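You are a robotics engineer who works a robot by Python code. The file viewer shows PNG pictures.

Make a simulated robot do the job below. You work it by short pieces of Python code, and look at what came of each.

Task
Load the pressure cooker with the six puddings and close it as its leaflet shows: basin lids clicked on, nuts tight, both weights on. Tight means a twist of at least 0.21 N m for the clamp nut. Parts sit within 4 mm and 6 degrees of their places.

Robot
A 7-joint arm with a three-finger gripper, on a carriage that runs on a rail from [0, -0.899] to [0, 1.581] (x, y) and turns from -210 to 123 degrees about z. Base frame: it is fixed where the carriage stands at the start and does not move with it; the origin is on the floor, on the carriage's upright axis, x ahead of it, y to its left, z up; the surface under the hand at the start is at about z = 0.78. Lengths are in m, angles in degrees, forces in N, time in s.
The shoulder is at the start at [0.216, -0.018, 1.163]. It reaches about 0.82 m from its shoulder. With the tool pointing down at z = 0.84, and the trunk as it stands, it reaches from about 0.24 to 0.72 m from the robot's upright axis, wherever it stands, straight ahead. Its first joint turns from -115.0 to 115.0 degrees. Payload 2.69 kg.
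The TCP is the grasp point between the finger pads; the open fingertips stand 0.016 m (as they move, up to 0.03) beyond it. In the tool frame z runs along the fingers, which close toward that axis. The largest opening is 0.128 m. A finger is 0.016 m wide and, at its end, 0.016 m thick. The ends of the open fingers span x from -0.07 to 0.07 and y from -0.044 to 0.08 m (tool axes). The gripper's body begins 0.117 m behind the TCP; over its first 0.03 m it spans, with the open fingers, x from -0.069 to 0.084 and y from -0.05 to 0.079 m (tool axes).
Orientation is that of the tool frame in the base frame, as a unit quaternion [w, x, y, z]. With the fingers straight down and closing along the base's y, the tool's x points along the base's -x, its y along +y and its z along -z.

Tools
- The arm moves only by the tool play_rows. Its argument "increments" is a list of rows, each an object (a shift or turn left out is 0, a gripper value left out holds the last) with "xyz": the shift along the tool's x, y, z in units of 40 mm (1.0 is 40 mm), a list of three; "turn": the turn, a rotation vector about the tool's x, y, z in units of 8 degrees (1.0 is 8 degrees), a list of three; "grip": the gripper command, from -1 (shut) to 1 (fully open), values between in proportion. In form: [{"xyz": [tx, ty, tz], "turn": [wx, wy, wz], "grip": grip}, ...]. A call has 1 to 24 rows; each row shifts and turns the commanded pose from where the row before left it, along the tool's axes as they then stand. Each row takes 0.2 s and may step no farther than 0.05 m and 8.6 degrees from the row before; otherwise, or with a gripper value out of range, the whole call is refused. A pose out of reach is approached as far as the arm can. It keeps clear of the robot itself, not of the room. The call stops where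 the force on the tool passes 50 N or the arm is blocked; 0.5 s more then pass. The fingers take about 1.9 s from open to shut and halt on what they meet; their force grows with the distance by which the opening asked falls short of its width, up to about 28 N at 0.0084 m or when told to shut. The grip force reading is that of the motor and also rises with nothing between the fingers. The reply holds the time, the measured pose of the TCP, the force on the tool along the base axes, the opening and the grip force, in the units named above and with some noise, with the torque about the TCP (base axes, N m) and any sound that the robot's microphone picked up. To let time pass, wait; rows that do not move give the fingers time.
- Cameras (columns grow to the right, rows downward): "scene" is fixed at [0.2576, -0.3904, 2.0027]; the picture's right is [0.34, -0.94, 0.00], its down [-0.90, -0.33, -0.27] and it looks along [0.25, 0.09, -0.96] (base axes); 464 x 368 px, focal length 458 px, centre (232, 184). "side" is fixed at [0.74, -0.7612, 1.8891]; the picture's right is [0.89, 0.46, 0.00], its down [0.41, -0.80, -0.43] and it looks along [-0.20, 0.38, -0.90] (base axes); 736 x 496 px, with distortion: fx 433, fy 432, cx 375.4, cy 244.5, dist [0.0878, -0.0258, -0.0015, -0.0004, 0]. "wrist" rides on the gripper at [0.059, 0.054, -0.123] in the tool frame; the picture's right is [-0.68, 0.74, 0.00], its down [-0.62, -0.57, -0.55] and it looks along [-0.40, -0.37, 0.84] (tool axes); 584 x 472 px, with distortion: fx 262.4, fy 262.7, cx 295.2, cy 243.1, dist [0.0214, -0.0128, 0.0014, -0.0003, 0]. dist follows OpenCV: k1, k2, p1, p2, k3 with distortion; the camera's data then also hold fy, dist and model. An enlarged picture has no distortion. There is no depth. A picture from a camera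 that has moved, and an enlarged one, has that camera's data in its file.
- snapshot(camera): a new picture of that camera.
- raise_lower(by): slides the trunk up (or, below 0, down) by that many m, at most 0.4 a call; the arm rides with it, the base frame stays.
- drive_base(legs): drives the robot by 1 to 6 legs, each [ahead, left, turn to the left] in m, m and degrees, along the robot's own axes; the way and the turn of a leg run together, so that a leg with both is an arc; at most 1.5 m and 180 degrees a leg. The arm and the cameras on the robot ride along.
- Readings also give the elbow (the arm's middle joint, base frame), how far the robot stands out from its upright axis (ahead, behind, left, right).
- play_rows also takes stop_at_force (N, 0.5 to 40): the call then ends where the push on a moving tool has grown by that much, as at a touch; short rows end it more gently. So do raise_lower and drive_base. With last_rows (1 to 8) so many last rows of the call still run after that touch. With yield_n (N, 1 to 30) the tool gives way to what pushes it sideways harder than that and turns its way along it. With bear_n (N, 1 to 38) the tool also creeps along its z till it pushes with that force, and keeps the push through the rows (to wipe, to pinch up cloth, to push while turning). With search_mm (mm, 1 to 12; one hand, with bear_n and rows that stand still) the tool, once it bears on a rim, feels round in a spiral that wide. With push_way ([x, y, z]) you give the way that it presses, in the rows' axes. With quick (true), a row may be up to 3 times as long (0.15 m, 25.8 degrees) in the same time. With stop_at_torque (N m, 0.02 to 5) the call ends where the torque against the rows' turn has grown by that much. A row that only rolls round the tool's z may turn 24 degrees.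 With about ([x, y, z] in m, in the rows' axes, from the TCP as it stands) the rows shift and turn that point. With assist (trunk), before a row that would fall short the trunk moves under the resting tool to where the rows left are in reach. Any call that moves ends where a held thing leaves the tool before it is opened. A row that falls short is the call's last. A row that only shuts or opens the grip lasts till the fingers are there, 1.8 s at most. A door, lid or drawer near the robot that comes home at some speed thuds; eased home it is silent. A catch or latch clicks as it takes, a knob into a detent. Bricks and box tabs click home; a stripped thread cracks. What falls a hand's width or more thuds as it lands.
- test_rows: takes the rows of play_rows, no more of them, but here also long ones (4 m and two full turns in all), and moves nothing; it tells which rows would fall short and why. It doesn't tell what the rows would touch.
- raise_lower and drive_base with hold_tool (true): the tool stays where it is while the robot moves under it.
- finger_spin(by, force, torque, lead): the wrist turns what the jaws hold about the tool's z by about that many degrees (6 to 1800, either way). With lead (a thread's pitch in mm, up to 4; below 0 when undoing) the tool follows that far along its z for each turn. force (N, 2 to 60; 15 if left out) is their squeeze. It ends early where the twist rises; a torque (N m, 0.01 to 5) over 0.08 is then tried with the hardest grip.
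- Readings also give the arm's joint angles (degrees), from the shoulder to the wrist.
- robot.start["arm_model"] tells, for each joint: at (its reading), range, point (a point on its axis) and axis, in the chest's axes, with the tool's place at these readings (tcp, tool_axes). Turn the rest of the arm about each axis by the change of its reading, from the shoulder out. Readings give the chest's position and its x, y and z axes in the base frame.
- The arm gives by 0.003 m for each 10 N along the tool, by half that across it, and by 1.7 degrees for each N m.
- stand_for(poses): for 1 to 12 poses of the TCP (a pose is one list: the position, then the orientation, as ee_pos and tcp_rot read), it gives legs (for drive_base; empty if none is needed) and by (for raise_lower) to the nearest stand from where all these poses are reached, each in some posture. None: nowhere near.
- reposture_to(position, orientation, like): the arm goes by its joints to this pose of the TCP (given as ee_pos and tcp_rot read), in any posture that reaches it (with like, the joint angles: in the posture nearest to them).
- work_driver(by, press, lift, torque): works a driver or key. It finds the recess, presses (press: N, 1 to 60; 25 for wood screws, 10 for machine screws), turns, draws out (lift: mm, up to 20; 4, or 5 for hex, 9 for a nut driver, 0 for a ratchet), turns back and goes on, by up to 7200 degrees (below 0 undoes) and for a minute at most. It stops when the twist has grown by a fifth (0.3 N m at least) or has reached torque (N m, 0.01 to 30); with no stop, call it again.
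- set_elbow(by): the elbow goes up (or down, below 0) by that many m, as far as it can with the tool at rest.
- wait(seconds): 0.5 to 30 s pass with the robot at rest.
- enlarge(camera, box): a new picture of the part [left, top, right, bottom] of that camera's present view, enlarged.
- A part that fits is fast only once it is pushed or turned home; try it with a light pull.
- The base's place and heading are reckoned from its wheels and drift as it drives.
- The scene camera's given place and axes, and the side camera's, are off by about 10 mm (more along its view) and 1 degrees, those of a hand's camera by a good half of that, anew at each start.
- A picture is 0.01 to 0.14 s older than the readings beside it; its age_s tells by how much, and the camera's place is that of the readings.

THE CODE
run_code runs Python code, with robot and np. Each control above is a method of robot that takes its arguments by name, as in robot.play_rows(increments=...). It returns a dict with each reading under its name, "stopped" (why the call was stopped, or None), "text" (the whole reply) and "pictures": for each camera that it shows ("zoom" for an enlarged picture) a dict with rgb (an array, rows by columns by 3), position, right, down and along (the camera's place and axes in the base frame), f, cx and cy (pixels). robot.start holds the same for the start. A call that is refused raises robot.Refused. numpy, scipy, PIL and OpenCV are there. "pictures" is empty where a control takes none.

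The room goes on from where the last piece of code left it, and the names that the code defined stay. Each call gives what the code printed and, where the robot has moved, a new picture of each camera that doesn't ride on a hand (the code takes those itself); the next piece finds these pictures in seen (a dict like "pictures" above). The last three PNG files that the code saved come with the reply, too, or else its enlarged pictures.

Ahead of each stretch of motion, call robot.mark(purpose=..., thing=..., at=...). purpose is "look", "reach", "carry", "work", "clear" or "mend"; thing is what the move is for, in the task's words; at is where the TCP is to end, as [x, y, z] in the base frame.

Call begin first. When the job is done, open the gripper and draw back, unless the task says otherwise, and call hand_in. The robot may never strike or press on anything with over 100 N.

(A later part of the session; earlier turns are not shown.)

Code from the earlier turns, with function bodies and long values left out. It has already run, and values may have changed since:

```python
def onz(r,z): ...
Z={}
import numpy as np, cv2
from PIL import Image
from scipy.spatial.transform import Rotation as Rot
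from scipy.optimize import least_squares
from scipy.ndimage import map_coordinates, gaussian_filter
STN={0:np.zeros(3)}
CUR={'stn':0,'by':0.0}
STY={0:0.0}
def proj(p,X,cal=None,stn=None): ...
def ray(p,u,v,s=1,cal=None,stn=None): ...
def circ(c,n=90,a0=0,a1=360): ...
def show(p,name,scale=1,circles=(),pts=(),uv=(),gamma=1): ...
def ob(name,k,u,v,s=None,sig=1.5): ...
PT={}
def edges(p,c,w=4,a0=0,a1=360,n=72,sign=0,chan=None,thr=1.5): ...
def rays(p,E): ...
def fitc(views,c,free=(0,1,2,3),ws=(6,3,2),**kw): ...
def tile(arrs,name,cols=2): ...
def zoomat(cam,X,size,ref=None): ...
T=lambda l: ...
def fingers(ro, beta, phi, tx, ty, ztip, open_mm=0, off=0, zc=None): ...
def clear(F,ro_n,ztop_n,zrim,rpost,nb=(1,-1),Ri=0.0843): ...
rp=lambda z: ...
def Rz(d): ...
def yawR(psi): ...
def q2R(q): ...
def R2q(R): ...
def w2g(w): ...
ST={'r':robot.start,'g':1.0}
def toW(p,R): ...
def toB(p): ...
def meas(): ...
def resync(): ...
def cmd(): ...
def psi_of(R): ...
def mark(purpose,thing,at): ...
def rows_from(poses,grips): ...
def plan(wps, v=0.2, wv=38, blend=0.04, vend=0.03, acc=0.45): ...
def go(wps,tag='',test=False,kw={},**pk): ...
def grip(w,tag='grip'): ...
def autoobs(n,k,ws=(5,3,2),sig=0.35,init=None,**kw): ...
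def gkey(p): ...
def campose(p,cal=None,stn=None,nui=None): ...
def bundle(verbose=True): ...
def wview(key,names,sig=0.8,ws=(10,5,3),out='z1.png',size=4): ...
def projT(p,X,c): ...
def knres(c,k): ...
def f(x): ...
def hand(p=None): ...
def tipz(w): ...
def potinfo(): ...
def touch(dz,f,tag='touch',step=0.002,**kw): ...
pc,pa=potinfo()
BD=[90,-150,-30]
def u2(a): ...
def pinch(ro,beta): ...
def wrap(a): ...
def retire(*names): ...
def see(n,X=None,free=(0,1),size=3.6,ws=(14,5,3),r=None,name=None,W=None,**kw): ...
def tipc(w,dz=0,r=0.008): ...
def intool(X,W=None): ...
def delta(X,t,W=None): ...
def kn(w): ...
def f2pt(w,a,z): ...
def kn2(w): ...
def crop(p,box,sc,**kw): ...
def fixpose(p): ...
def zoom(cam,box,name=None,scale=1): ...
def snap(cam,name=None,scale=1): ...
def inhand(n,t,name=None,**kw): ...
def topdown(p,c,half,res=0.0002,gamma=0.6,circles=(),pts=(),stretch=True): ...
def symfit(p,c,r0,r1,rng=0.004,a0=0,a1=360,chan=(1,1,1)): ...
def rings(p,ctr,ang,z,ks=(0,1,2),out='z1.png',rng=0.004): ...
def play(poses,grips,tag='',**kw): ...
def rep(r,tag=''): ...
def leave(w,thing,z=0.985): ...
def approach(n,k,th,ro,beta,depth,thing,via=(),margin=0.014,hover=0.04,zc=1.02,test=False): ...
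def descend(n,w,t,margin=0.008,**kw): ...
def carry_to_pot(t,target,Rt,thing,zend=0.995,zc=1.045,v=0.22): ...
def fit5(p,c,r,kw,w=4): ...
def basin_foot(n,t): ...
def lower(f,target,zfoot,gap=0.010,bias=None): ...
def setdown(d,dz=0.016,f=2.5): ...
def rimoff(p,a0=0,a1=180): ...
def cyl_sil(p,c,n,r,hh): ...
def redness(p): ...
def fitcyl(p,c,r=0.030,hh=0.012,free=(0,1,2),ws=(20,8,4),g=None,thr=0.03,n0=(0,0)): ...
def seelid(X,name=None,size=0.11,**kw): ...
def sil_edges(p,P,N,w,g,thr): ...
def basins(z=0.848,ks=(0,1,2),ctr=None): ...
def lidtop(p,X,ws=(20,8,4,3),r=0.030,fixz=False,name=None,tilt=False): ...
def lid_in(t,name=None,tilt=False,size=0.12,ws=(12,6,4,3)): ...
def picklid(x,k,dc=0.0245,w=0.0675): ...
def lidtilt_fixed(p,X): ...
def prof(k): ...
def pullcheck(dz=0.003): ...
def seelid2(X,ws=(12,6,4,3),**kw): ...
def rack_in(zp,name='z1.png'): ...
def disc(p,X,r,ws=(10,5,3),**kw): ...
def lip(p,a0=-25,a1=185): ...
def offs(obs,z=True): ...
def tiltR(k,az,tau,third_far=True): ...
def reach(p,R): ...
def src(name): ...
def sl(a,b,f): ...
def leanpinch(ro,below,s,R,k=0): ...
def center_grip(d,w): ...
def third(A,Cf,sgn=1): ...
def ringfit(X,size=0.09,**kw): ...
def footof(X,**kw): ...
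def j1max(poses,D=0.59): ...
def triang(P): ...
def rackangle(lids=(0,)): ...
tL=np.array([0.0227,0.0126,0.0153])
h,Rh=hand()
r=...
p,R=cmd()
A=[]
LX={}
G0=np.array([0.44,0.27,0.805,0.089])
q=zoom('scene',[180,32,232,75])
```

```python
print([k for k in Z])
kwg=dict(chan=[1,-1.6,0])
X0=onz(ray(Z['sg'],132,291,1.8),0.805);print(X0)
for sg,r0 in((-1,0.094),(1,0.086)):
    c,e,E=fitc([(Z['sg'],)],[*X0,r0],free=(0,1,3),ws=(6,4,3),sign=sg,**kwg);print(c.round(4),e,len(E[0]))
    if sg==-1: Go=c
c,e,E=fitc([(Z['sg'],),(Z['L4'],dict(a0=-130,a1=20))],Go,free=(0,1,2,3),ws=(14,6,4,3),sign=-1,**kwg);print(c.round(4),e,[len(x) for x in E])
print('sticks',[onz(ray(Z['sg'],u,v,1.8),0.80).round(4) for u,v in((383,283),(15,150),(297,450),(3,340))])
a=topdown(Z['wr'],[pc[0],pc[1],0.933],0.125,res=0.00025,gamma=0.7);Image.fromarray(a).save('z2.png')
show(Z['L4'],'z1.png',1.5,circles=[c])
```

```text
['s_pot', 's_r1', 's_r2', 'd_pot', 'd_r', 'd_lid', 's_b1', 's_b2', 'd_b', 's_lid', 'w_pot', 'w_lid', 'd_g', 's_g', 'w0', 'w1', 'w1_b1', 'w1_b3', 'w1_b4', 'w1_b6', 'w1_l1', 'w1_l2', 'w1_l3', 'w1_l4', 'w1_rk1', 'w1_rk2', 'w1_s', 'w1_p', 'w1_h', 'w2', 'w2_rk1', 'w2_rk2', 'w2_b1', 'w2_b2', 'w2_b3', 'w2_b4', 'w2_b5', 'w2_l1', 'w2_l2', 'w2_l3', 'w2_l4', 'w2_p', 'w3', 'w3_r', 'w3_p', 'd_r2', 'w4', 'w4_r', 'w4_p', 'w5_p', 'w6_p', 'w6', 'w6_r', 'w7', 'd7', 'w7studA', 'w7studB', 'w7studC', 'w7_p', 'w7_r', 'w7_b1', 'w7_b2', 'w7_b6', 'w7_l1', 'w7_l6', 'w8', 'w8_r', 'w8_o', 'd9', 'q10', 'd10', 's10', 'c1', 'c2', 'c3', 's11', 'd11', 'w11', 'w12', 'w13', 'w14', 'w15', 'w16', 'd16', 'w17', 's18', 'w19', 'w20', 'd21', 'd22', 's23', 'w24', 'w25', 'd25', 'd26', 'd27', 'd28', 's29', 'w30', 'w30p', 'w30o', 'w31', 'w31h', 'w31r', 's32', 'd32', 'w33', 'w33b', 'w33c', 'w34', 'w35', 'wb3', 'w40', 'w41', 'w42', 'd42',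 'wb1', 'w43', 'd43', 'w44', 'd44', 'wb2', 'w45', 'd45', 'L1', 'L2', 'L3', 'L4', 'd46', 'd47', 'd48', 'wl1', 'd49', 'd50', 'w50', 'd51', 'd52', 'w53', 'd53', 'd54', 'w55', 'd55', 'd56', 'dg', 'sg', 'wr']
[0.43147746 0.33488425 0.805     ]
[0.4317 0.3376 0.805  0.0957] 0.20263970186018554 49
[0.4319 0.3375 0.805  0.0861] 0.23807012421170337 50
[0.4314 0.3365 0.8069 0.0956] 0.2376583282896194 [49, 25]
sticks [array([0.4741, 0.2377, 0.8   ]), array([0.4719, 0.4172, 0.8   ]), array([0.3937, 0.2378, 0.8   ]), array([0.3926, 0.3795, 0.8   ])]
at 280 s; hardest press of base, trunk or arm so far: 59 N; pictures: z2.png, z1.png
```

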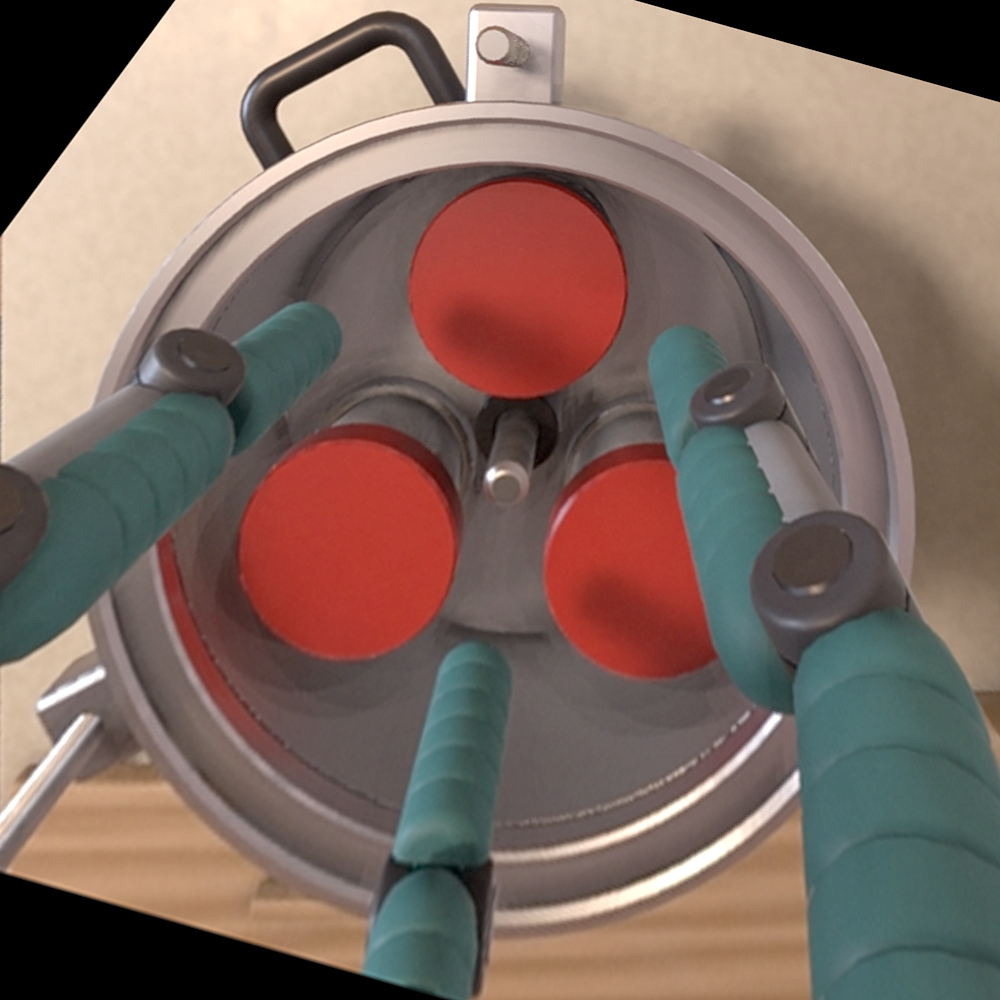

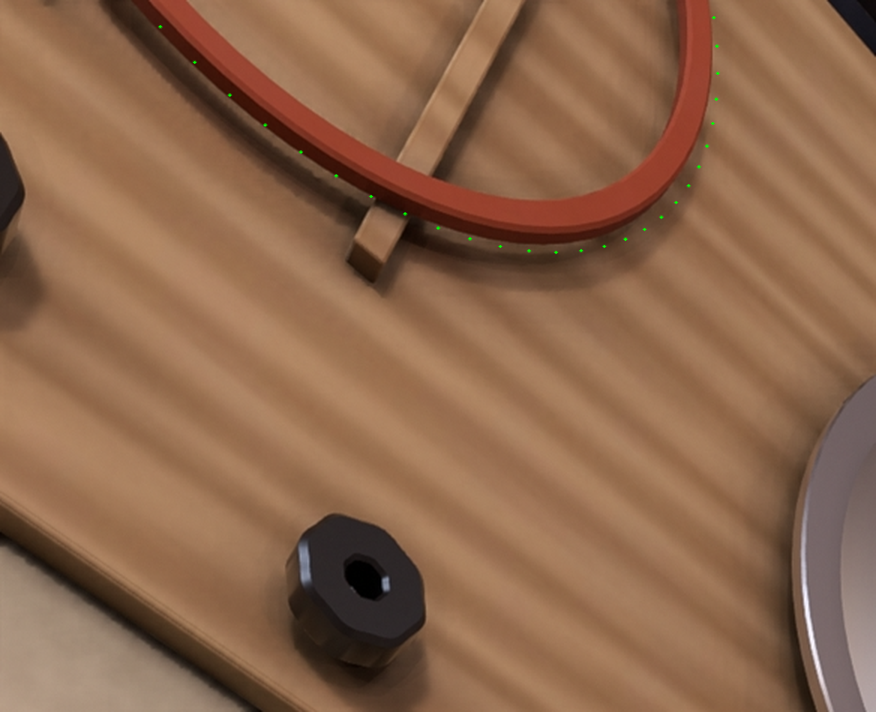

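```python
AM=robot.start['arm_model'];print(robot.start['chest position'],robot.start['ee_pos'])
def fk(J):
    Rm=np.eye(3);t=np.zeros(3);ax=[];pt=[]
    for i in range(7):
        a=Rm@np.array(AM['axis'][i]);q=Rm@np.array(AM['point'][i])+t;ax.append(a);pt.append(q)
        Q=Rot.from_rotvec(a/np.linalg.norm(a)*np.radians(J[i]-AM['at'][i])).as_matrix();Rm=Q@Rm;t=Q@(t-q)+q
    p=Rm@np.array(AM['tcp'])+t;Rt_=Rm@np.array(AM['tool_axes']).T
    Jc=np.array([np.r_[np.cross(a,p-q),a] for a,q in zip(ax,pt)]).T
    return p,Rot.from_matrix(Rt_),Jc
def simik(J,poses,chest,W=np.ones(7),kn=0,rest=None,sub=4):
    J=np.array(J,float);out=[];rg=np.array(AM['range']);p0,R0_,_=fk(J)
    for pp,RR in poses:
        tg=pp-chest
        for s in range(sub):
            f=(s+1)/sub;P=p0+(tg-p0)*f;Rr_=sl(R0_,RR,f)
            for it in range(4):
                p,R,Jc=fk(J);e=np.r_[P-p,(Rr_*R.inv()).as_rotvec()];A=Jc*W;pin=(A.T@np.linalg.inv(A@A.T+1e-5*np.eye(6)))*W[:,None]
                dq=np.degrees(pin@e)
                if it==0 and kn: dq+=(np.eye(7)-pin@Jc)@(kn*(rest-J))
                J=np.clip(J+dq,rg[:,0],rg[:,1])
        p0,R0_=tg,RR;out.append(J.copy())
    return np.array(out)
ch=np.array([0,-0.458,1.19]);print(fk(ST['r']['joint angles'])[0]+ST['r']['chest position'],cmd()[0])
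keep=ST['cmd']
def pathfrom(p,R,wps,**k):
    ST['cmd']=(np.array(p),R);ps=plan(wps,**k)[0];ST['cmd']=keep;return ps
R1=tiltR(0,76,52);R2=tiltR(0,-10,57);g_=np.array([0.885,-0.5067,0.8205]);a_=R2.apply([0,0,1])
S_=[([39,-81,56,88,-61,-32,143],pathfrom([0.5518,-0.0571,0.985],R1,[dict(p=[0.5518,-0.0571,1.035],b=0.03),dict(p=[0.62,-0.22,1.035],b=0.06,R=sl(R1,R2,0.25)),dict(p=g_-a_*0.16+[0.01,0,0.05],R=sl(R1,R2,0.85),b=0.08),dict(p=g_-a_*0.06+[0,0,0.018],R=R2,b=0.02)],v=0.22)[:12],[107,-121,83,33,-11,10,96])]
R1=tiltR(0,-15,57);R2=yawR(-48);g_=np.array([0.6338,-0.5762,0.8195])
ps=pathfrom([0.5863,-0.13,0.99],R1,[dict(p=[0.5863,-0.13,1.035],b=0.025),dict(p=[0.655,-0.25,1.035],b=0.06,R=sl(R1,R2,0.6)),dict(p=g_+[0.015,0.09,0.13],R=R2,b=0.08),dict(p=g_+[0,0,0.07],b=0.03),dict(p=g_+[0,0,0.04])],v=0.2)
S_+=[([41,-111,85,21,-86,92,164],ps[:10],[58,-92,61,40,-31,73,82]),([58,-92,61,40,-31,73,82],ps[10:],[64,-67,74,47,-19,69,32])]
R1=yawR(-63);ps=pathfrom([0.5317,-0.1162,0.985],R1,[dict(p=[0.5317,-0.1162,1.03],b=0.025),dict(p=[0.588,-0.276,1.025],b=0.08),dict(p=[0.7035,-0.58,0.92],R=yawR(-66),b=0.05),dict(p=[0.7035,-0.6006,0.8617])],v=0.2)
S_+=[([20,-71,64,37,-29,94,86],ps,[36,-31,80,31,-23,81,37])]
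for J0,ps,J1 in S_: print(simik(J0,ps,ch)[-1].round(),J1)
```

```text
[-0.0011, -0.0002, 1.1822] [0.5882, 0.0633, 1.1207]
[ 0.55722264 -0.08037553  0.98055192] [ 0.55666864 -0.08034459  0.985     ]
[  89. -105.   69.   66.   32.  -14.   68.] [107, -121, 83, 33, -11, 10, 96]
[ 57. -91.  62.  40. -31.  73.  82.] [58, -92, 61, 40, -31, 73, 82]
[ 64. -66.  75.  45. -19.  70.  31.] [64, -67, 74, 47, -19, 69, 32]
[ 36. -31.  82.  30. -23.  81.  37.] [36, -31, 80, 31, -23, 81, 37]
at 280 s; hardest press of base, trunk or arm so far: 59 N; pictures: none, as the robot has not moved
```

```python
def seq(J,yb,pts,p0=None):
    ch=np.array([0,yb,1.185]);p,R,_=fk(J);p=p+ch
    for nm,P,psi in pts:
        R2=yawR(psi);ps=[(p+(np.array(P)-p)*f,sl(R,R2,f)) for f in np.linspace(0.1,1,10)];o=simik(J,ps,ch,sub=1);J=o[-1];p,R=np.array(P),R2
        print(f'  {nm:8s}',J.round(),'J1max',o[:,0].max().round(),'err',np.linalg.norm(fk(J)[0]+ch-p).round(3))
    return J
for yb in(-0.18,-0.24):
    print(yb)
    J=seq(ST['r']['joint angles'],yb,[('up',[0.557,-0.08+yb+0.456,1.02],-63),('gask',[0.346,0.368,0.83],10),('pot',[0.478,-0.056,1.0],0),('potdown',[0.478,-0.056,0.96],0),('up',[0.52,-0.05,1.02],0)])
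    J=seq(J,0.07,[('lid',[0.692,0.288,0.86],0),('lift',[0.64,0.25,1.06],0),('in',[0.555,-0.104+0.07-yb,1.06],-30)])
    J=seq(J,yb,[('pot',[0.555,-0.104,1.0],-30),('n1',[0.502,0.152,0.83],0),('B',[0.652,-0.164,0.99],0),('n2',[0.402,0.172,0.83],0),('C',[0.455,-0.158,0.99],0),('n3',[0.394,0.11,0.82],0),('A',[0.558,0.01,0.99],0),('wt',[0.662,0.109,0.82],0),('v',[0.555,-0.104,1.03],0),('ring',[0.578,0.104,0.82],0)])
```

```text
-0.18
  up       [ -0. -48.  63.  32. -32. 102.  79.] J1max 3.0 err 0.0
  gask     [-19. -56.  85.  29. -22.  78.  43.] J1max 3.0 err 0.0
  pot      [  70. -107.   46.   72.  -20.   73.   16.] J1max 70.0 err 0.0
  potdown  [  72. -109.   51.   72.  -18.   67.   18.] J1max 72.0 err 0.0
  up       [ 60. -95.  48.  64. -23.  81.  12.] J1max 71.0 err 0.0
  lid      [ -1. -24.  84.  24. -25.  85.  -0.] J1max 57.0 err 0.0
  lift     [ 18. -46.  54.  41. -32. 102.  -4.] J1max 18.0 err 0.0
  in       [ 55. -82.  43.  64. -26.  88.  31.] J1max 55.0 err 0.0
  pot      [ 60. -87.  49.  65. -22.  77.  35.] J1max 60.0 err 0.0
  n1       [ 26. -79.  78.  46. -18.  66.  35.] J1max 59.0 err 0.0
  B        [ 43. -57.  57.  52. -24.  84. -10.] J1max 46.0 err 0.0
  n2       [ 35. -99.  74.  54. -16.  60.  48.] J1max 52.0 err 0.0
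  C        [  81. -107.   39.   90.  -16.   60.    9.] J1max 81.0 err 0.0
  n3       [  51. -111.   72.   63.  -14.   52.   46.] J1max 80.0 err 0.0
  A        [ 42. -80.  54.  58. -23.  80.  15.] J1max 52.0 err 0.0
  wt       [-11. -19.  89.  22. -23.  81.   7.] J1max 39.0 err 0.0
  v        [ 58. -85.  46.  65. -24.  82.   3.] J1max 58.0 err 0.0
  ring     [ 23. -65.  82.  39. -19.  69.  24.] J1max 56.0 err 0.0
-0.24
  up       [ -0. -48.  63.  32. -32. 102.  79.] J1max 3.0 err 0.0
  gask     [-53. -16.  90.  19. -24.  84.  34.] J1max -0.0 err 0.0
  pot      [  62. -105.   50.   64.  -22.   78.   21.] J1max 62.0 err 0.0
  potdown  [  64. -107.   55.   64.  -20.   72.   23.] J1max 64.0 err 0.0
  up       [ 51. -92.  51.  57. -25.  86.  16.] J1max 63.0 err 0.0
  lid      [ -1. -24.  84.  24. -25.  86.  -0.] J1max 49.0 err 0.0
  lift     [ 19. -47.  54.  41. -32. 103.  -4.] J1max 19.0 err 0.0
  in       [ 48. -81.  46.  58. -27.  91.  36.] J1max 48.0 err 0.0
  pot      [ 53. -86.  52.  59. -23.  81.  40.] J1max 53.0 err 0.0
  n1       [ 11. -67.  82.  37. -20.  72.  36.] J1max 51.0 err 0.0
  B        [ 37. -57.  59.  49. -25.  87.  -5.] J1max 38.0 err 0.0
  n2       [ 20. -87.  79.  44. -18.  67.  49.] J1max 43.0 err 0.0
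  C        [  77. -110.   42.   83.  -18.   65.   16.] J1max 77.0 err 0.0
  n3       [  38. -103.   77.   51.  -16.   61.   48.] J1max 76.0 err 0.0
  A        [ 32. -74.  58.  50. -25.  86.  18.] J1max 40.0 err 0.0
  wt       [ -8. -28.  93.  13. -25.  87.  11.] J1max 29.0 err 0.035
  v        [ 63. -96.  62.  32. -33. 104.   0.] J1max 63.0 err 0.0
  ring     [  9. -55.  92.  15. -25.  86.  21.] J1max 60.0 err 0.0
at 280 s; hardest press of base, trunk or arm so far: 59 N; pictures: none, as the robot has not moved
```

```python
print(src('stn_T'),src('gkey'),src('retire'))
p,R=cmd();mark('clear','basin lid',[*p[:2],1.025]);go([dict(p=[*p[:2],1.025])],v=0.14,vend=0.08)
mark('reach','gasket',[0.346,0.377,0.83])
def drive(y,stn):
    y0=ST['r']['robot x, y, heading'][1];c0=np.array(ST['r']['chest position']);pb,Rb=ST['cmd'];e0=np.array(ST['r']['ee_pos'])
    r=robot.drive_base(legs=[[0,y-y0,0]])
    STN[stn]=np.zeros(3);STY[stn]=y;CUR['stn']=stn;ST['r']=r;resync();rep(r,'drive');print(r['robot x, y, heading'],r['chest position'],r['chest axes'][0]);return r
r=drive(-0.19,2)
Z['w60']=snap('wrist');show(Z['w60'],'z1.png',2,pts=[PT[n] for n in('n1','n2','n3','wt','ring','studA','studB','studC','vent','h1')],circles=[[0.4315,0.337,0.805,0.095]],gamma=0.8)
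```

```text
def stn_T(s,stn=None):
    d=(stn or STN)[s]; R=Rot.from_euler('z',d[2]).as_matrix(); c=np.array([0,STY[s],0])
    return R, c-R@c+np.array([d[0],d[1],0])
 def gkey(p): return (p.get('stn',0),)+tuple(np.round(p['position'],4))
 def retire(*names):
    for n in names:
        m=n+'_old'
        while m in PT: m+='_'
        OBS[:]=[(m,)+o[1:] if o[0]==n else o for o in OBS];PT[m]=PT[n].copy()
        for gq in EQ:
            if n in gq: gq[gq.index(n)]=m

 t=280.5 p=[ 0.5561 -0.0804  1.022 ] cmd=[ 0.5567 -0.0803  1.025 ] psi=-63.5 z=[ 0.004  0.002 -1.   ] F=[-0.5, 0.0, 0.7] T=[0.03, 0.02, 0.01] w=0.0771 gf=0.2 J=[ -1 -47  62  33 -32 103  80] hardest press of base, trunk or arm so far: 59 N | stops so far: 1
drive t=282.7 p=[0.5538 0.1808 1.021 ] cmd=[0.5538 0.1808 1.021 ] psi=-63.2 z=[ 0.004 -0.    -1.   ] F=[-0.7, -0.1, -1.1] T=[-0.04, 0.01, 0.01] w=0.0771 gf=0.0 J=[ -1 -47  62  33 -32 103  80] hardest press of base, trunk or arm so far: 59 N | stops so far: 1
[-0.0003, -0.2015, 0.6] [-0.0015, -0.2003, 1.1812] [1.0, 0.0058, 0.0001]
at 283 s; hardest press of base, trunk or arm so far: 59 N; pictures: scene, side, z1.png
```

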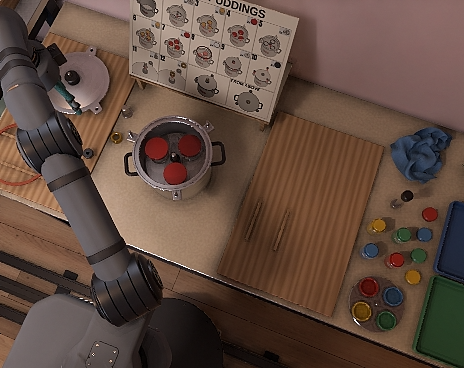

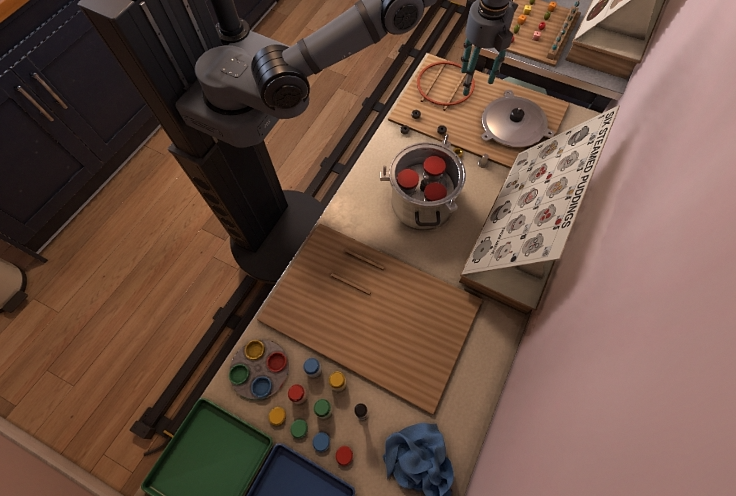

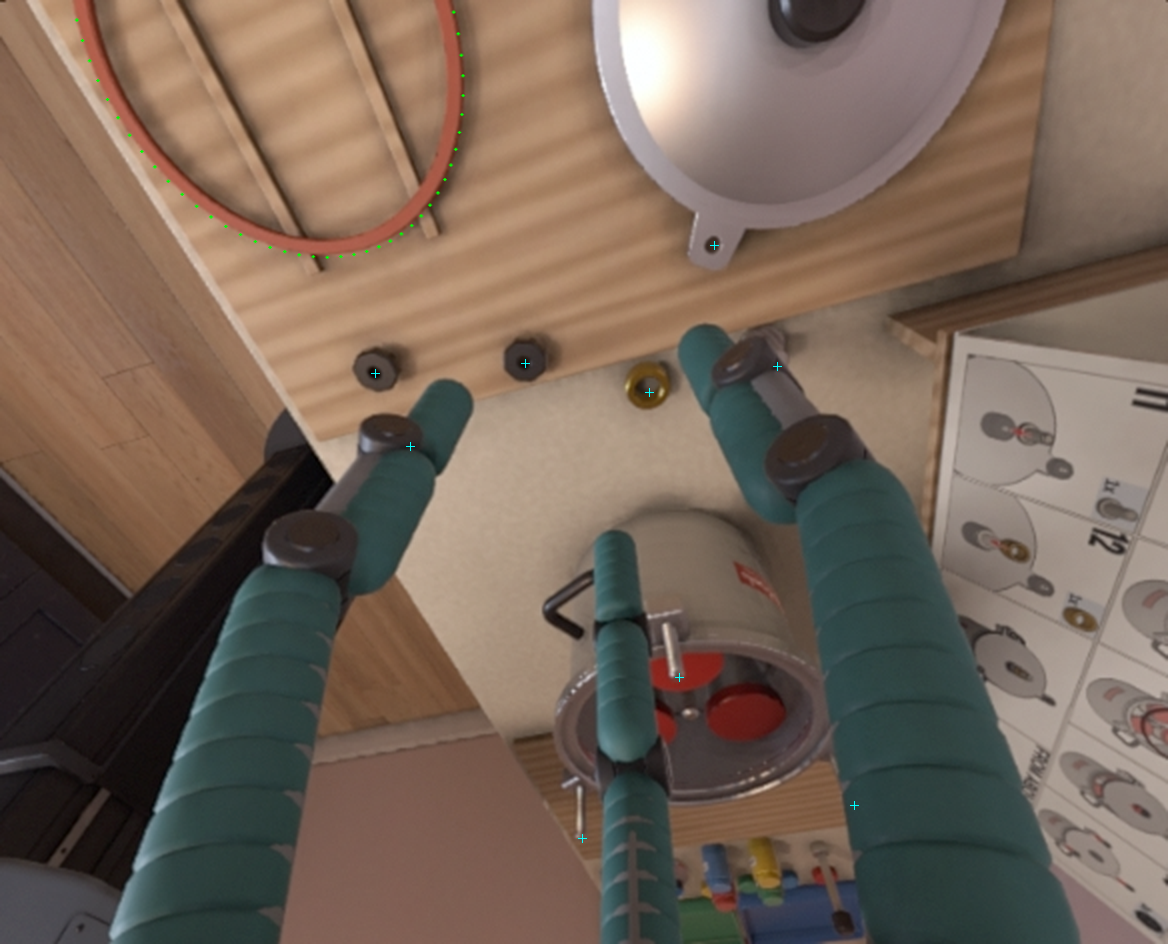

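```python
for n in('n1','n2','ring'): Z['w60'+n]=zoomat('wrist',PT[n],0.06)
Z['w60leaf']=zoom('wrist',[470,160,584,330]);Z['w60p']=zoom('wrist',[265,290,425,425])
GC=np.array([0.4315,0.337,0.805]);ga=155;Rp=yawR(wrap(ga+180-BD[2]));g=GC+0.0948*u2(ga);g[2]=0.793+0.031
print(psi_of(Rp),g)
p,R=cmd();wps=[dict(p=p+[-0.08,0.08,-0.02],w=0.038,R=sl(R,Rp,0.4),b=0.08),dict(p=g+[0,0,0.09],R=Rp,b=0.04),dict(p=g+[0,0,0.04])]
print(simik(ST['r']['joint angles'],plan(wps,v=0.2)[0],np.array(ST['r']['chest position']))[-1].round());go(wps+[dict(p=g)],test=True)
go(wps,v=0.2)
Z['w61']=snap('wrist');show(Z['w61'],'z1.png',2,circles=[[*GC,0.095]],gamma=0.8);show(Z['w60leaf'],'z2.png',1.5)
```

```text
5.0 [0.34558202 0.37706421 0.824     ]
[-30. -43.  82.  26. -25.  85.  44.]
13 rows; every row is in reach
 t=285.4 p=[0.3463 0.3783 0.8648] cmd=[0.3456 0.3771 0.864 ] psi=4.7 z=[-0.002 -0.    -1.   ] F=[0.2, -0.1, 0.7] T=[0.01, -0.02, 0.0] w=0.0377 gf=0.0 J=[-29 -44  83  26 -24  84  44] hardest press of base, trunk or arm so far: 59 N | stops so far: 1
at 285 s; hardest press of base, trunk or arm so far: 59 N; pictures: scene, side, z1.png, z2.png
```

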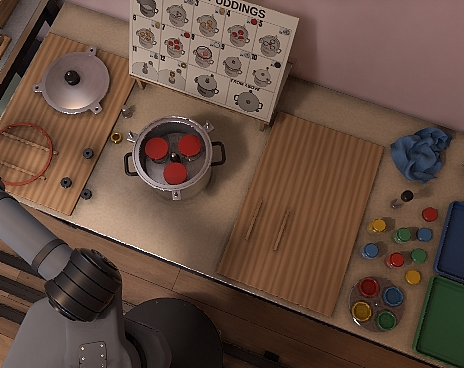

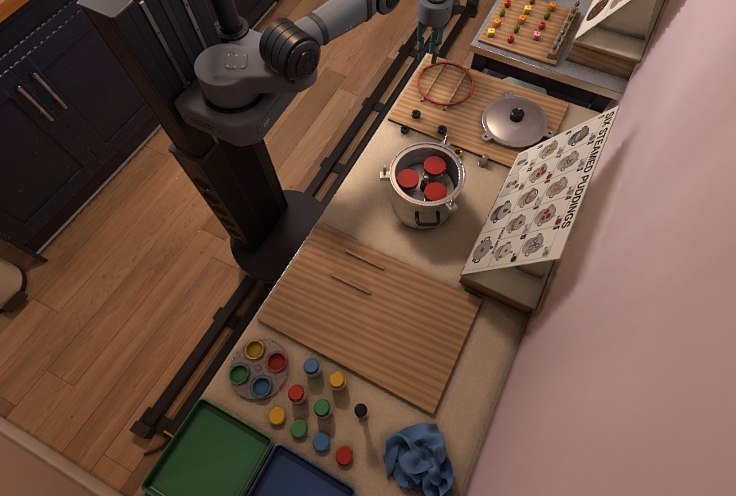

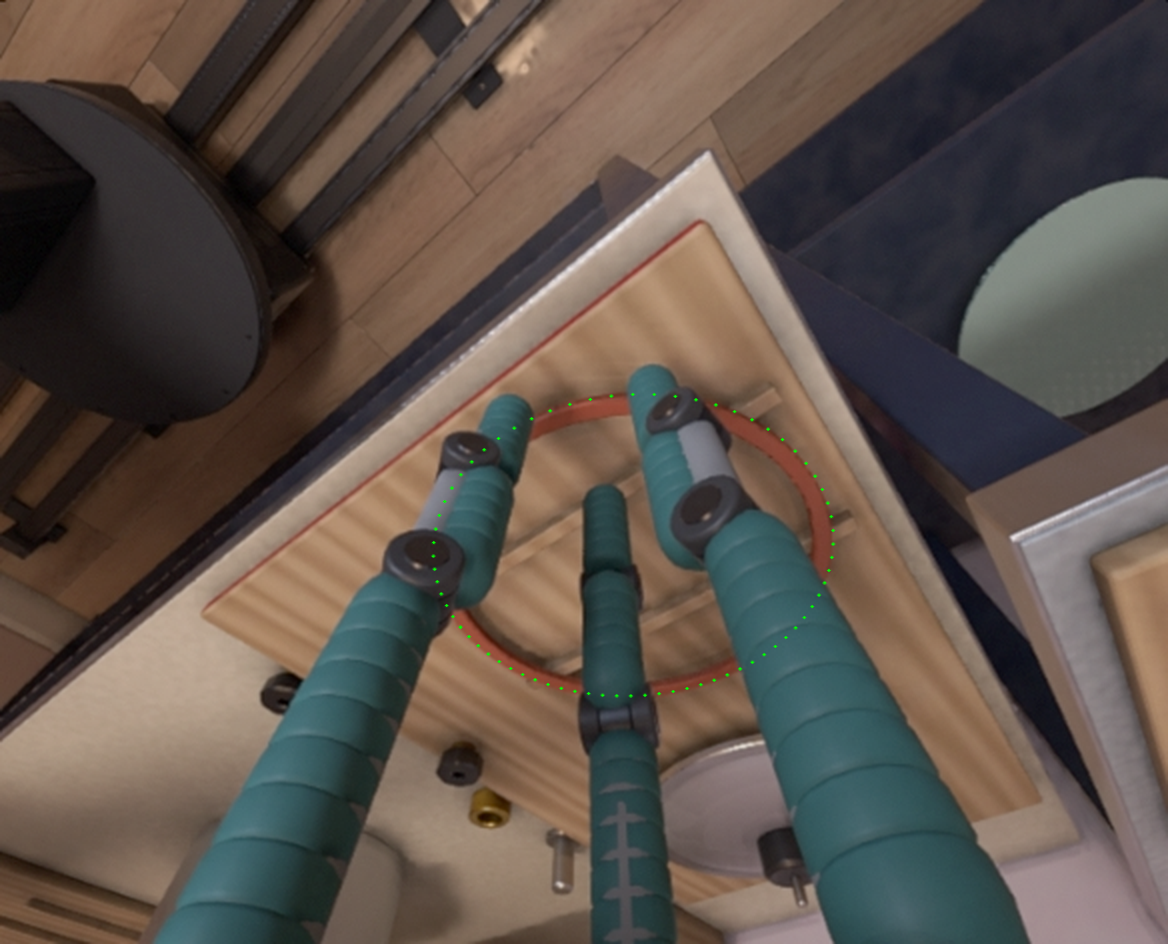

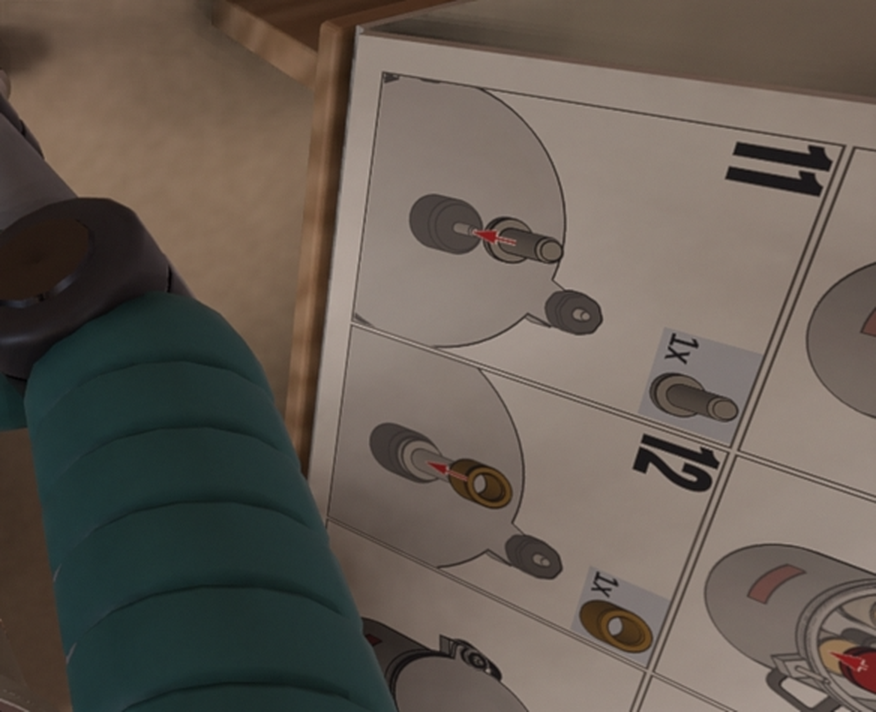

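```python
def gask_edges(p,thr=0.27):
    a=gaussian_filter(p['rgb'].astype(float),(0.8,0.8,0));g=(a[...,0]-a[...,1])/(a[...,0]+a[...,1]+8)
    m=(g>thr).astype(np.uint8);m=cv2.morphologyEx(m,cv2.MORPH_OPEN,np.ones((3,3),np.uint8))
    up=cv2.resize(g.astype(np.float32),None,fx=3,fy=3,interpolation=cv2.INTER_LINEAR)>thr
    up=(up&(cv2.resize(cv2.dilate(m,np.ones((3,3),np.uint8)),None,fx=3,fy=3,interpolation=cv2.INTER_NEAREST)>0)).astype(np.uint8)
    cs,_=cv2.findContours(up,cv2.RETR_LIST,cv2.CHAIN_APPROX_NONE);E=np.vstack([c[::9,0] for c in cs if len(c)>90]).astype(float);E=(E+0.5)/3-0.5
    bad=cv2.dilate((a[...,1]>a[...,0]*1.05).astype(np.uint8),np.ones((11,11),np.uint8))
    i=E.round().astype(int).clip(0,[g.shape[1]-1,g.shape[0]-1]);ok=(bad[i[:,1],i[:,0]]==0)&(E[:,0]>3)&(E[:,1]>3)&(E[:,0]<g.shape[1]-4)&(E[:,1]<g.shape[0]-4)
    return E[ok]
def ring_res(o,d,x):
    c=x[:3];n=np.array([x[3],x[4],1.]);n/=np.linalg.norm(n);rm,hw,hh=x[5:8];rr=0.001
    t0=((c-o)@n)/(d@n);T=t0[:,None]+np.linspace(-1,1,41)[None]*(hh/np.abs(d@n))[:,None]*1.3
    P=o+d[:,None]*T[...,None]-c;z=P@n;rho=np.sqrt(np.maximum((P**2).sum(-1)-z*z,0))
    qx=np.abs(rho-rm)-hw+rr;qz=np.abs(z)-hh+rr
    s=np.hypot(np.maximum(qx,0),np.maximum(qz,0))+np.minimum(np.maximum(qx,qz),0)-rr
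    return s.min(1)*1000
def gaskfit(pics,x0,free=(0,1,2),gate=(6,2.5,1.2),thr=0.27):
    x=np.array(x0,float);Es=[gask_edges(p,thr) for p in pics];RS=[rays(p,E) for p,E in zip(pics,Es)];free=list(free)
    for gt in gate:
        ms=[np.abs(ring_res(o,d,x))<gt for o,d in RS]
        def res(y):
            xx=x.copy();xx[free]=y;return np.concatenate([ring_res(o,d[m],xx) for (o,d),m in zip(RS,ms)])
        s=least_squares(res,x[free],loss='cauchy',f_scale=gt/6,x_scale=np.array([.001]*3+[.01]*2+[.001]*3)[free],diff_step=None);x[free]=s.x
    ST['GE']=[E[m] for E,m in zip(Es,ms)];print('  gasket',x[:3].round(4),'tilt',np.degrees(x[3:5]).round(2),'rm,hw,hh',x[5:].round(4),'e',np.median(np.abs(s.fun)).round(3),[int(m.sum()) for m in ms]);return x
Z['w61a']=zoom('wrist',[205,180,430,362]);Z['w61b']=zoom('wrist',[250,170,335,240])
GX=gaskfit([Z['w61a'],Z['w61b']],[0.4315,0.337,0.803,0,0,0.091,0.004,0.003],free=(0,1,2,5,6,7))
GX2=gaskfit([Z['w61a'],Z['w61b']],[*GX[:5],0.091,0.004,0.003],free=(0,1,2,3,4,6,7))
show(Z['w61a'],'z1.png',1.8,uv=ST['GE'][0],gamma=0.8);show(Z['w61b'],'z2.png',1.5,gamma=0.8)
```

```text
gasket [0.2775 0.4288 0.9944] tilt [0. 0.] rm,hw,hh [-0.0008  0.0037 -0.    ] e 0.0 [520, 320]
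numpy/_core/fromnumeric.py:3860: RuntimeWarning: Mean of empty slice.
  return _methods._mean(a, axis=axis, dtype=dtype,
numpy/_core/_methods.py:144: RuntimeWarning: invalid value encountered in scalar divide
  ret = ret.dtype.type(ret / rcount)
  gasket [0.2775 0.4288 0.9944] tilt [0. 0.] rm,hw,hh [0.091 0.004 0.003] e nan [0, 0]
at 285 s; hardest press of base, trunk or arm so far: 59 N; pictures: z1.png, z2.png
```

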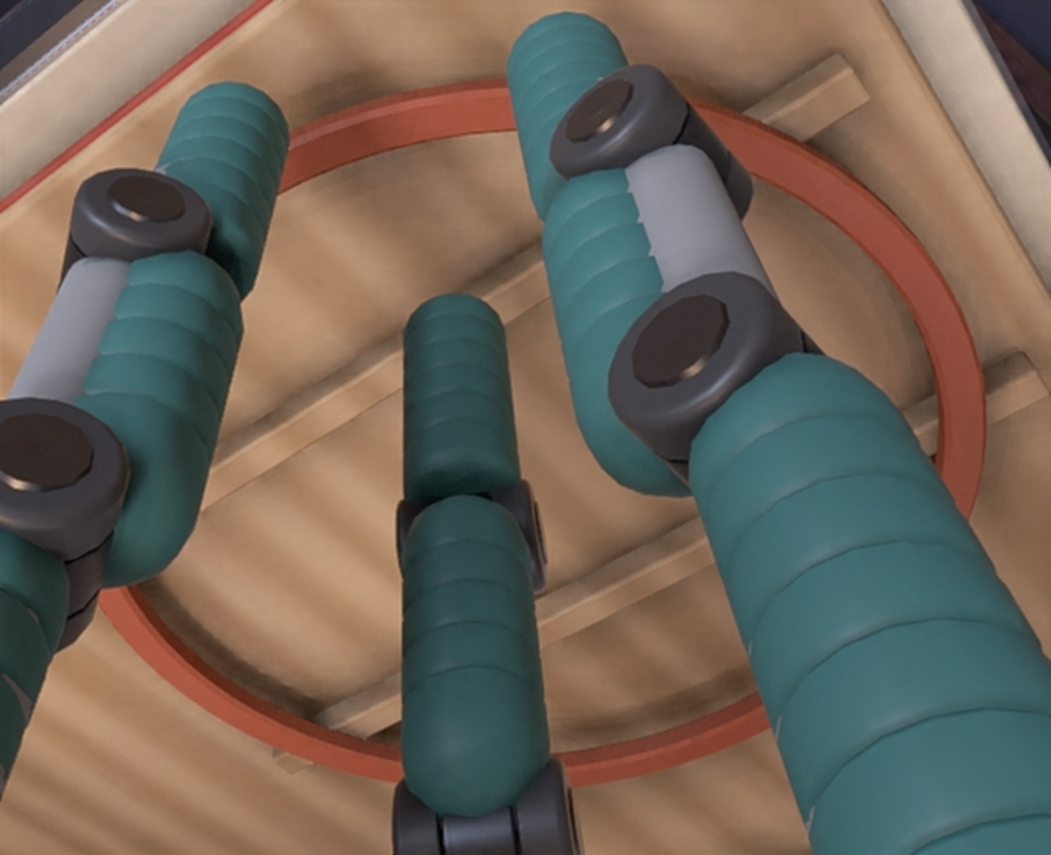

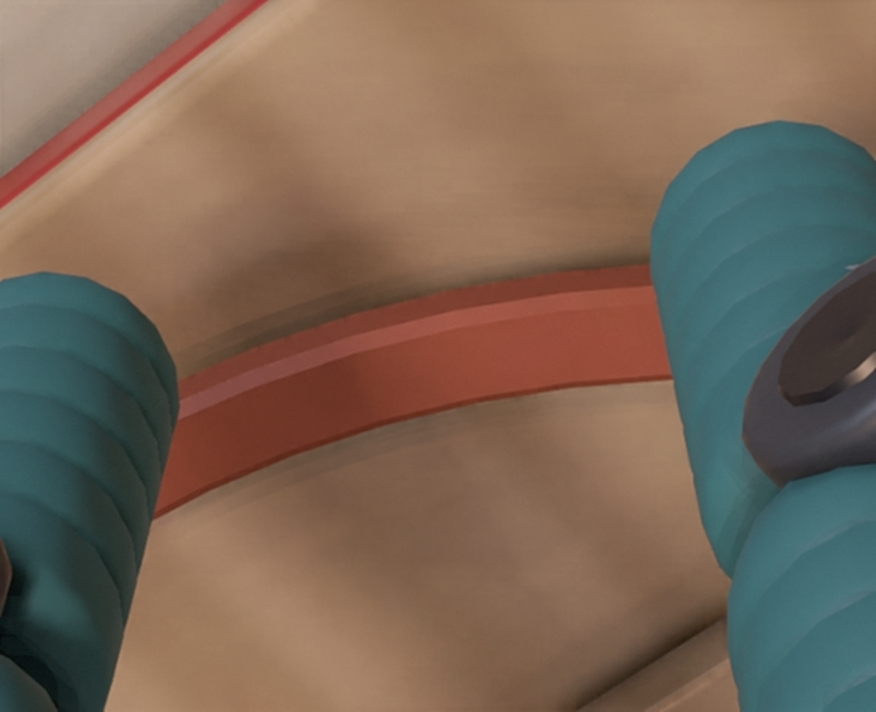

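```python
x0=[0.4315,0.337,0.803,0,0,0.091,0.004,0.003]
GX=gaskfit([Z['w61a'],Z['w61b']],x0,free=(0,1,2,6,7),gate=(4,2,1))
GX2=gaskfit([Z['w61a'],Z['w61b']],GX,free=(0,1,2,3,4,6,7),gate=(2,1))
show(Z['w61a'],'z1.png',1.8,uv=ST['GE'][0],gamma=0.8)
GX3=gaskfit([Z['w61a'],Z['w60']],GX,free=(0,1,2,5),gate=(4,2,1.5))
Z['dg']=zoom('side',[405,50,490,115]);GX4=gaskfit([Z['dg']],GX,free=(0,1,5),gate=(6,3,1.5));GX5=gaskfit([Z['sg']],GX,free=(0,1,5),gate=(6,3,1.5))
show(Z['dg'],'z2.png',1.5)
```

```text
gasket [0.4321 0.3364 0.8036] tilt [0. 0.] rm,hw,hh [0.091  0.004  0.0027] e 0.067 [410, 214]
  gasket [0.4325 0.3363 0.8031] tilt [-0.29  0.14] rm,hw,hh [0.091  0.0041 0.0026] e 0.056 [411, 214]
  gasket [0.4316 0.3368 0.8043] tilt [0. 0.] rm,hw,hh [0.0906 0.004  0.0027] e 0.166 [414, 156]
  gasket [0.4322 0.338  0.8036] tilt [0. 0.] rm,hw,hh [0.0909 0.004  0.0027] e 0.121 [687]
  gasket [0.4322 0.3378 0.8036] tilt [0. 0.] rm,hw,hh [0.0908 0.004  0.0027] e 0.128 [308]
at 285 s; hardest press of base, trunk or arm so far: 59 N; pictures: z1.png, z2.png
```

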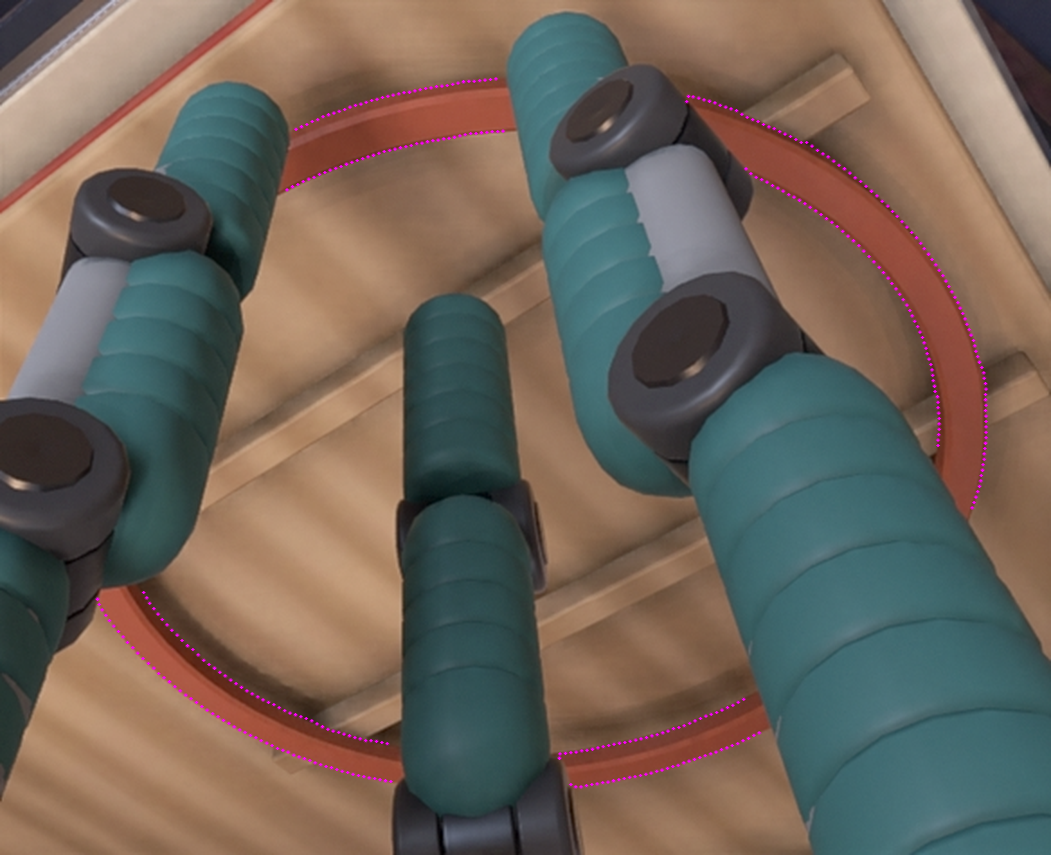

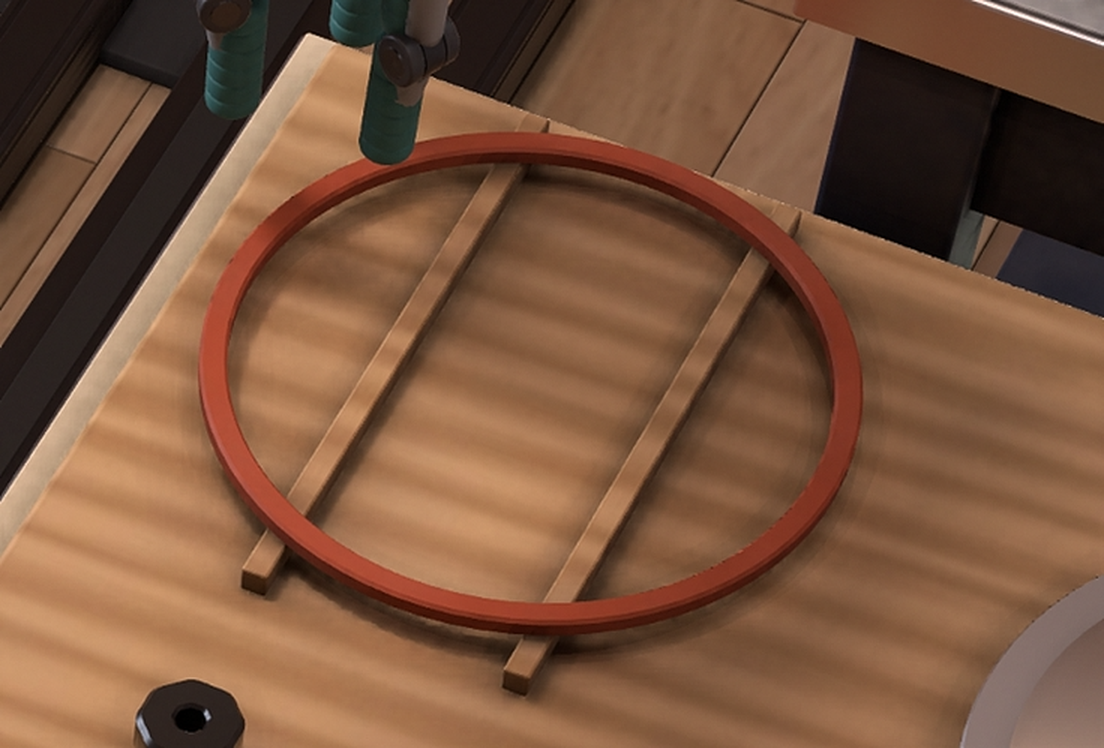

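```python
GC=GX[:3].copy();p,R=cmd();g=GC+0.0944*u2(ga);g[2]=GC[2]+0.0222
go([dict(p=g+[0,0,0.018],b=0.005),dict(p=g+[0,0,0.001],w=0.030)],v=0.08)
def gask_in(x,free=(0,1,2,3,4),gate=(4,2,1),name=None):
    a=zoom('wrist',[190,170,440,372]);ST['last']=a;x=gaskfit([a],x,free=free,gate=gate);h,Rh=hand();n=np.array([x[3],x[4],1.])
    print('   in tool',intool(x).round(4));
    if name: show(a,name,1.8,uv=ST['GE'][0],gamma=0.8)
    return x
G1=gask_in(GX,free=(0,1,2));g2=G1[:3]+0.0944*u2(ga);g2[2]=G1[2]+0.0222;print((g2-cmd()[0]).round(4))
assert np.linalg.norm(g2-cmd()[0])<0.004
p,R=cmd();play([(g2,R)],[None]);grip(0.0095)
G1=gask_in(G1,name='z1.png');Z['dg2']=zoom('side',[405,40,490,105],'z2.png',1.5)
```

```text
t=286.4 p=[0.3453 0.3773 0.8265] cmd=[0.3465 0.3763 0.8268] psi=4.7 z=[-0.002 -0.    -1.   ] F=[0.0, -0.1, -0.1] T=[-0.02, -0.04, -0.01] w=0.0293 gf=0.0 J=[-30 -42  88  25 -22  80  45] hardest press of base, trunk or arm so far: 59 N | stops so far: 1
  gasket [0.4327 0.3375 0.8044] tilt [0. 0.] rm,hw,hh [0.091  0.004  0.0027] e 0.105 [368]
   in tool [-0.0824 -0.0461  0.0225]
[ 0.0006  0.0011 -0.0003]
 t=287.0 p=[0.3474 0.3776 0.8274] cmd=[0.3471 0.3774 0.8266] psi=4.7 z=[-0.002  0.002 -1.   ] F=[-0.1, -0.8, 0.0] T=[0.01, 0.02, -0.01] w=0.0301 gf=0.0 J=[-32 -41  88  25 -23  80  45] hardest press of base, trunk or arm so far: 59 N | stops so far: 1
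grip t=288.1 p=[0.3475 0.3775 0.8273] cmd=[0.3471 0.3774 0.8266] psi=4.7 z=[-0.002  0.002 -1.   ] F=[0.9, 0.0, -0.4] T=[-0.01, 0.0, -0.04] w=0.0137 gf=11.5 J=[-31 -41  88  25 -23  80  45] mean force: [0.0, -0.05, 0.15] | hardest press of base, trunk or arm so far: 59 N | stops so far: 1
  gasket [0.4331 0.3394 0.8033] tilt [-0.17  0.25] rm,hw,hh [0.091  0.004  0.0027] e 0.083 [419]
   in tool [-0.0823 -0.0453  0.0232]
at 288 s; hardest press of base, trunk or arm so far: 59 N; pictures: scene, side, z1.png, z2.png
```

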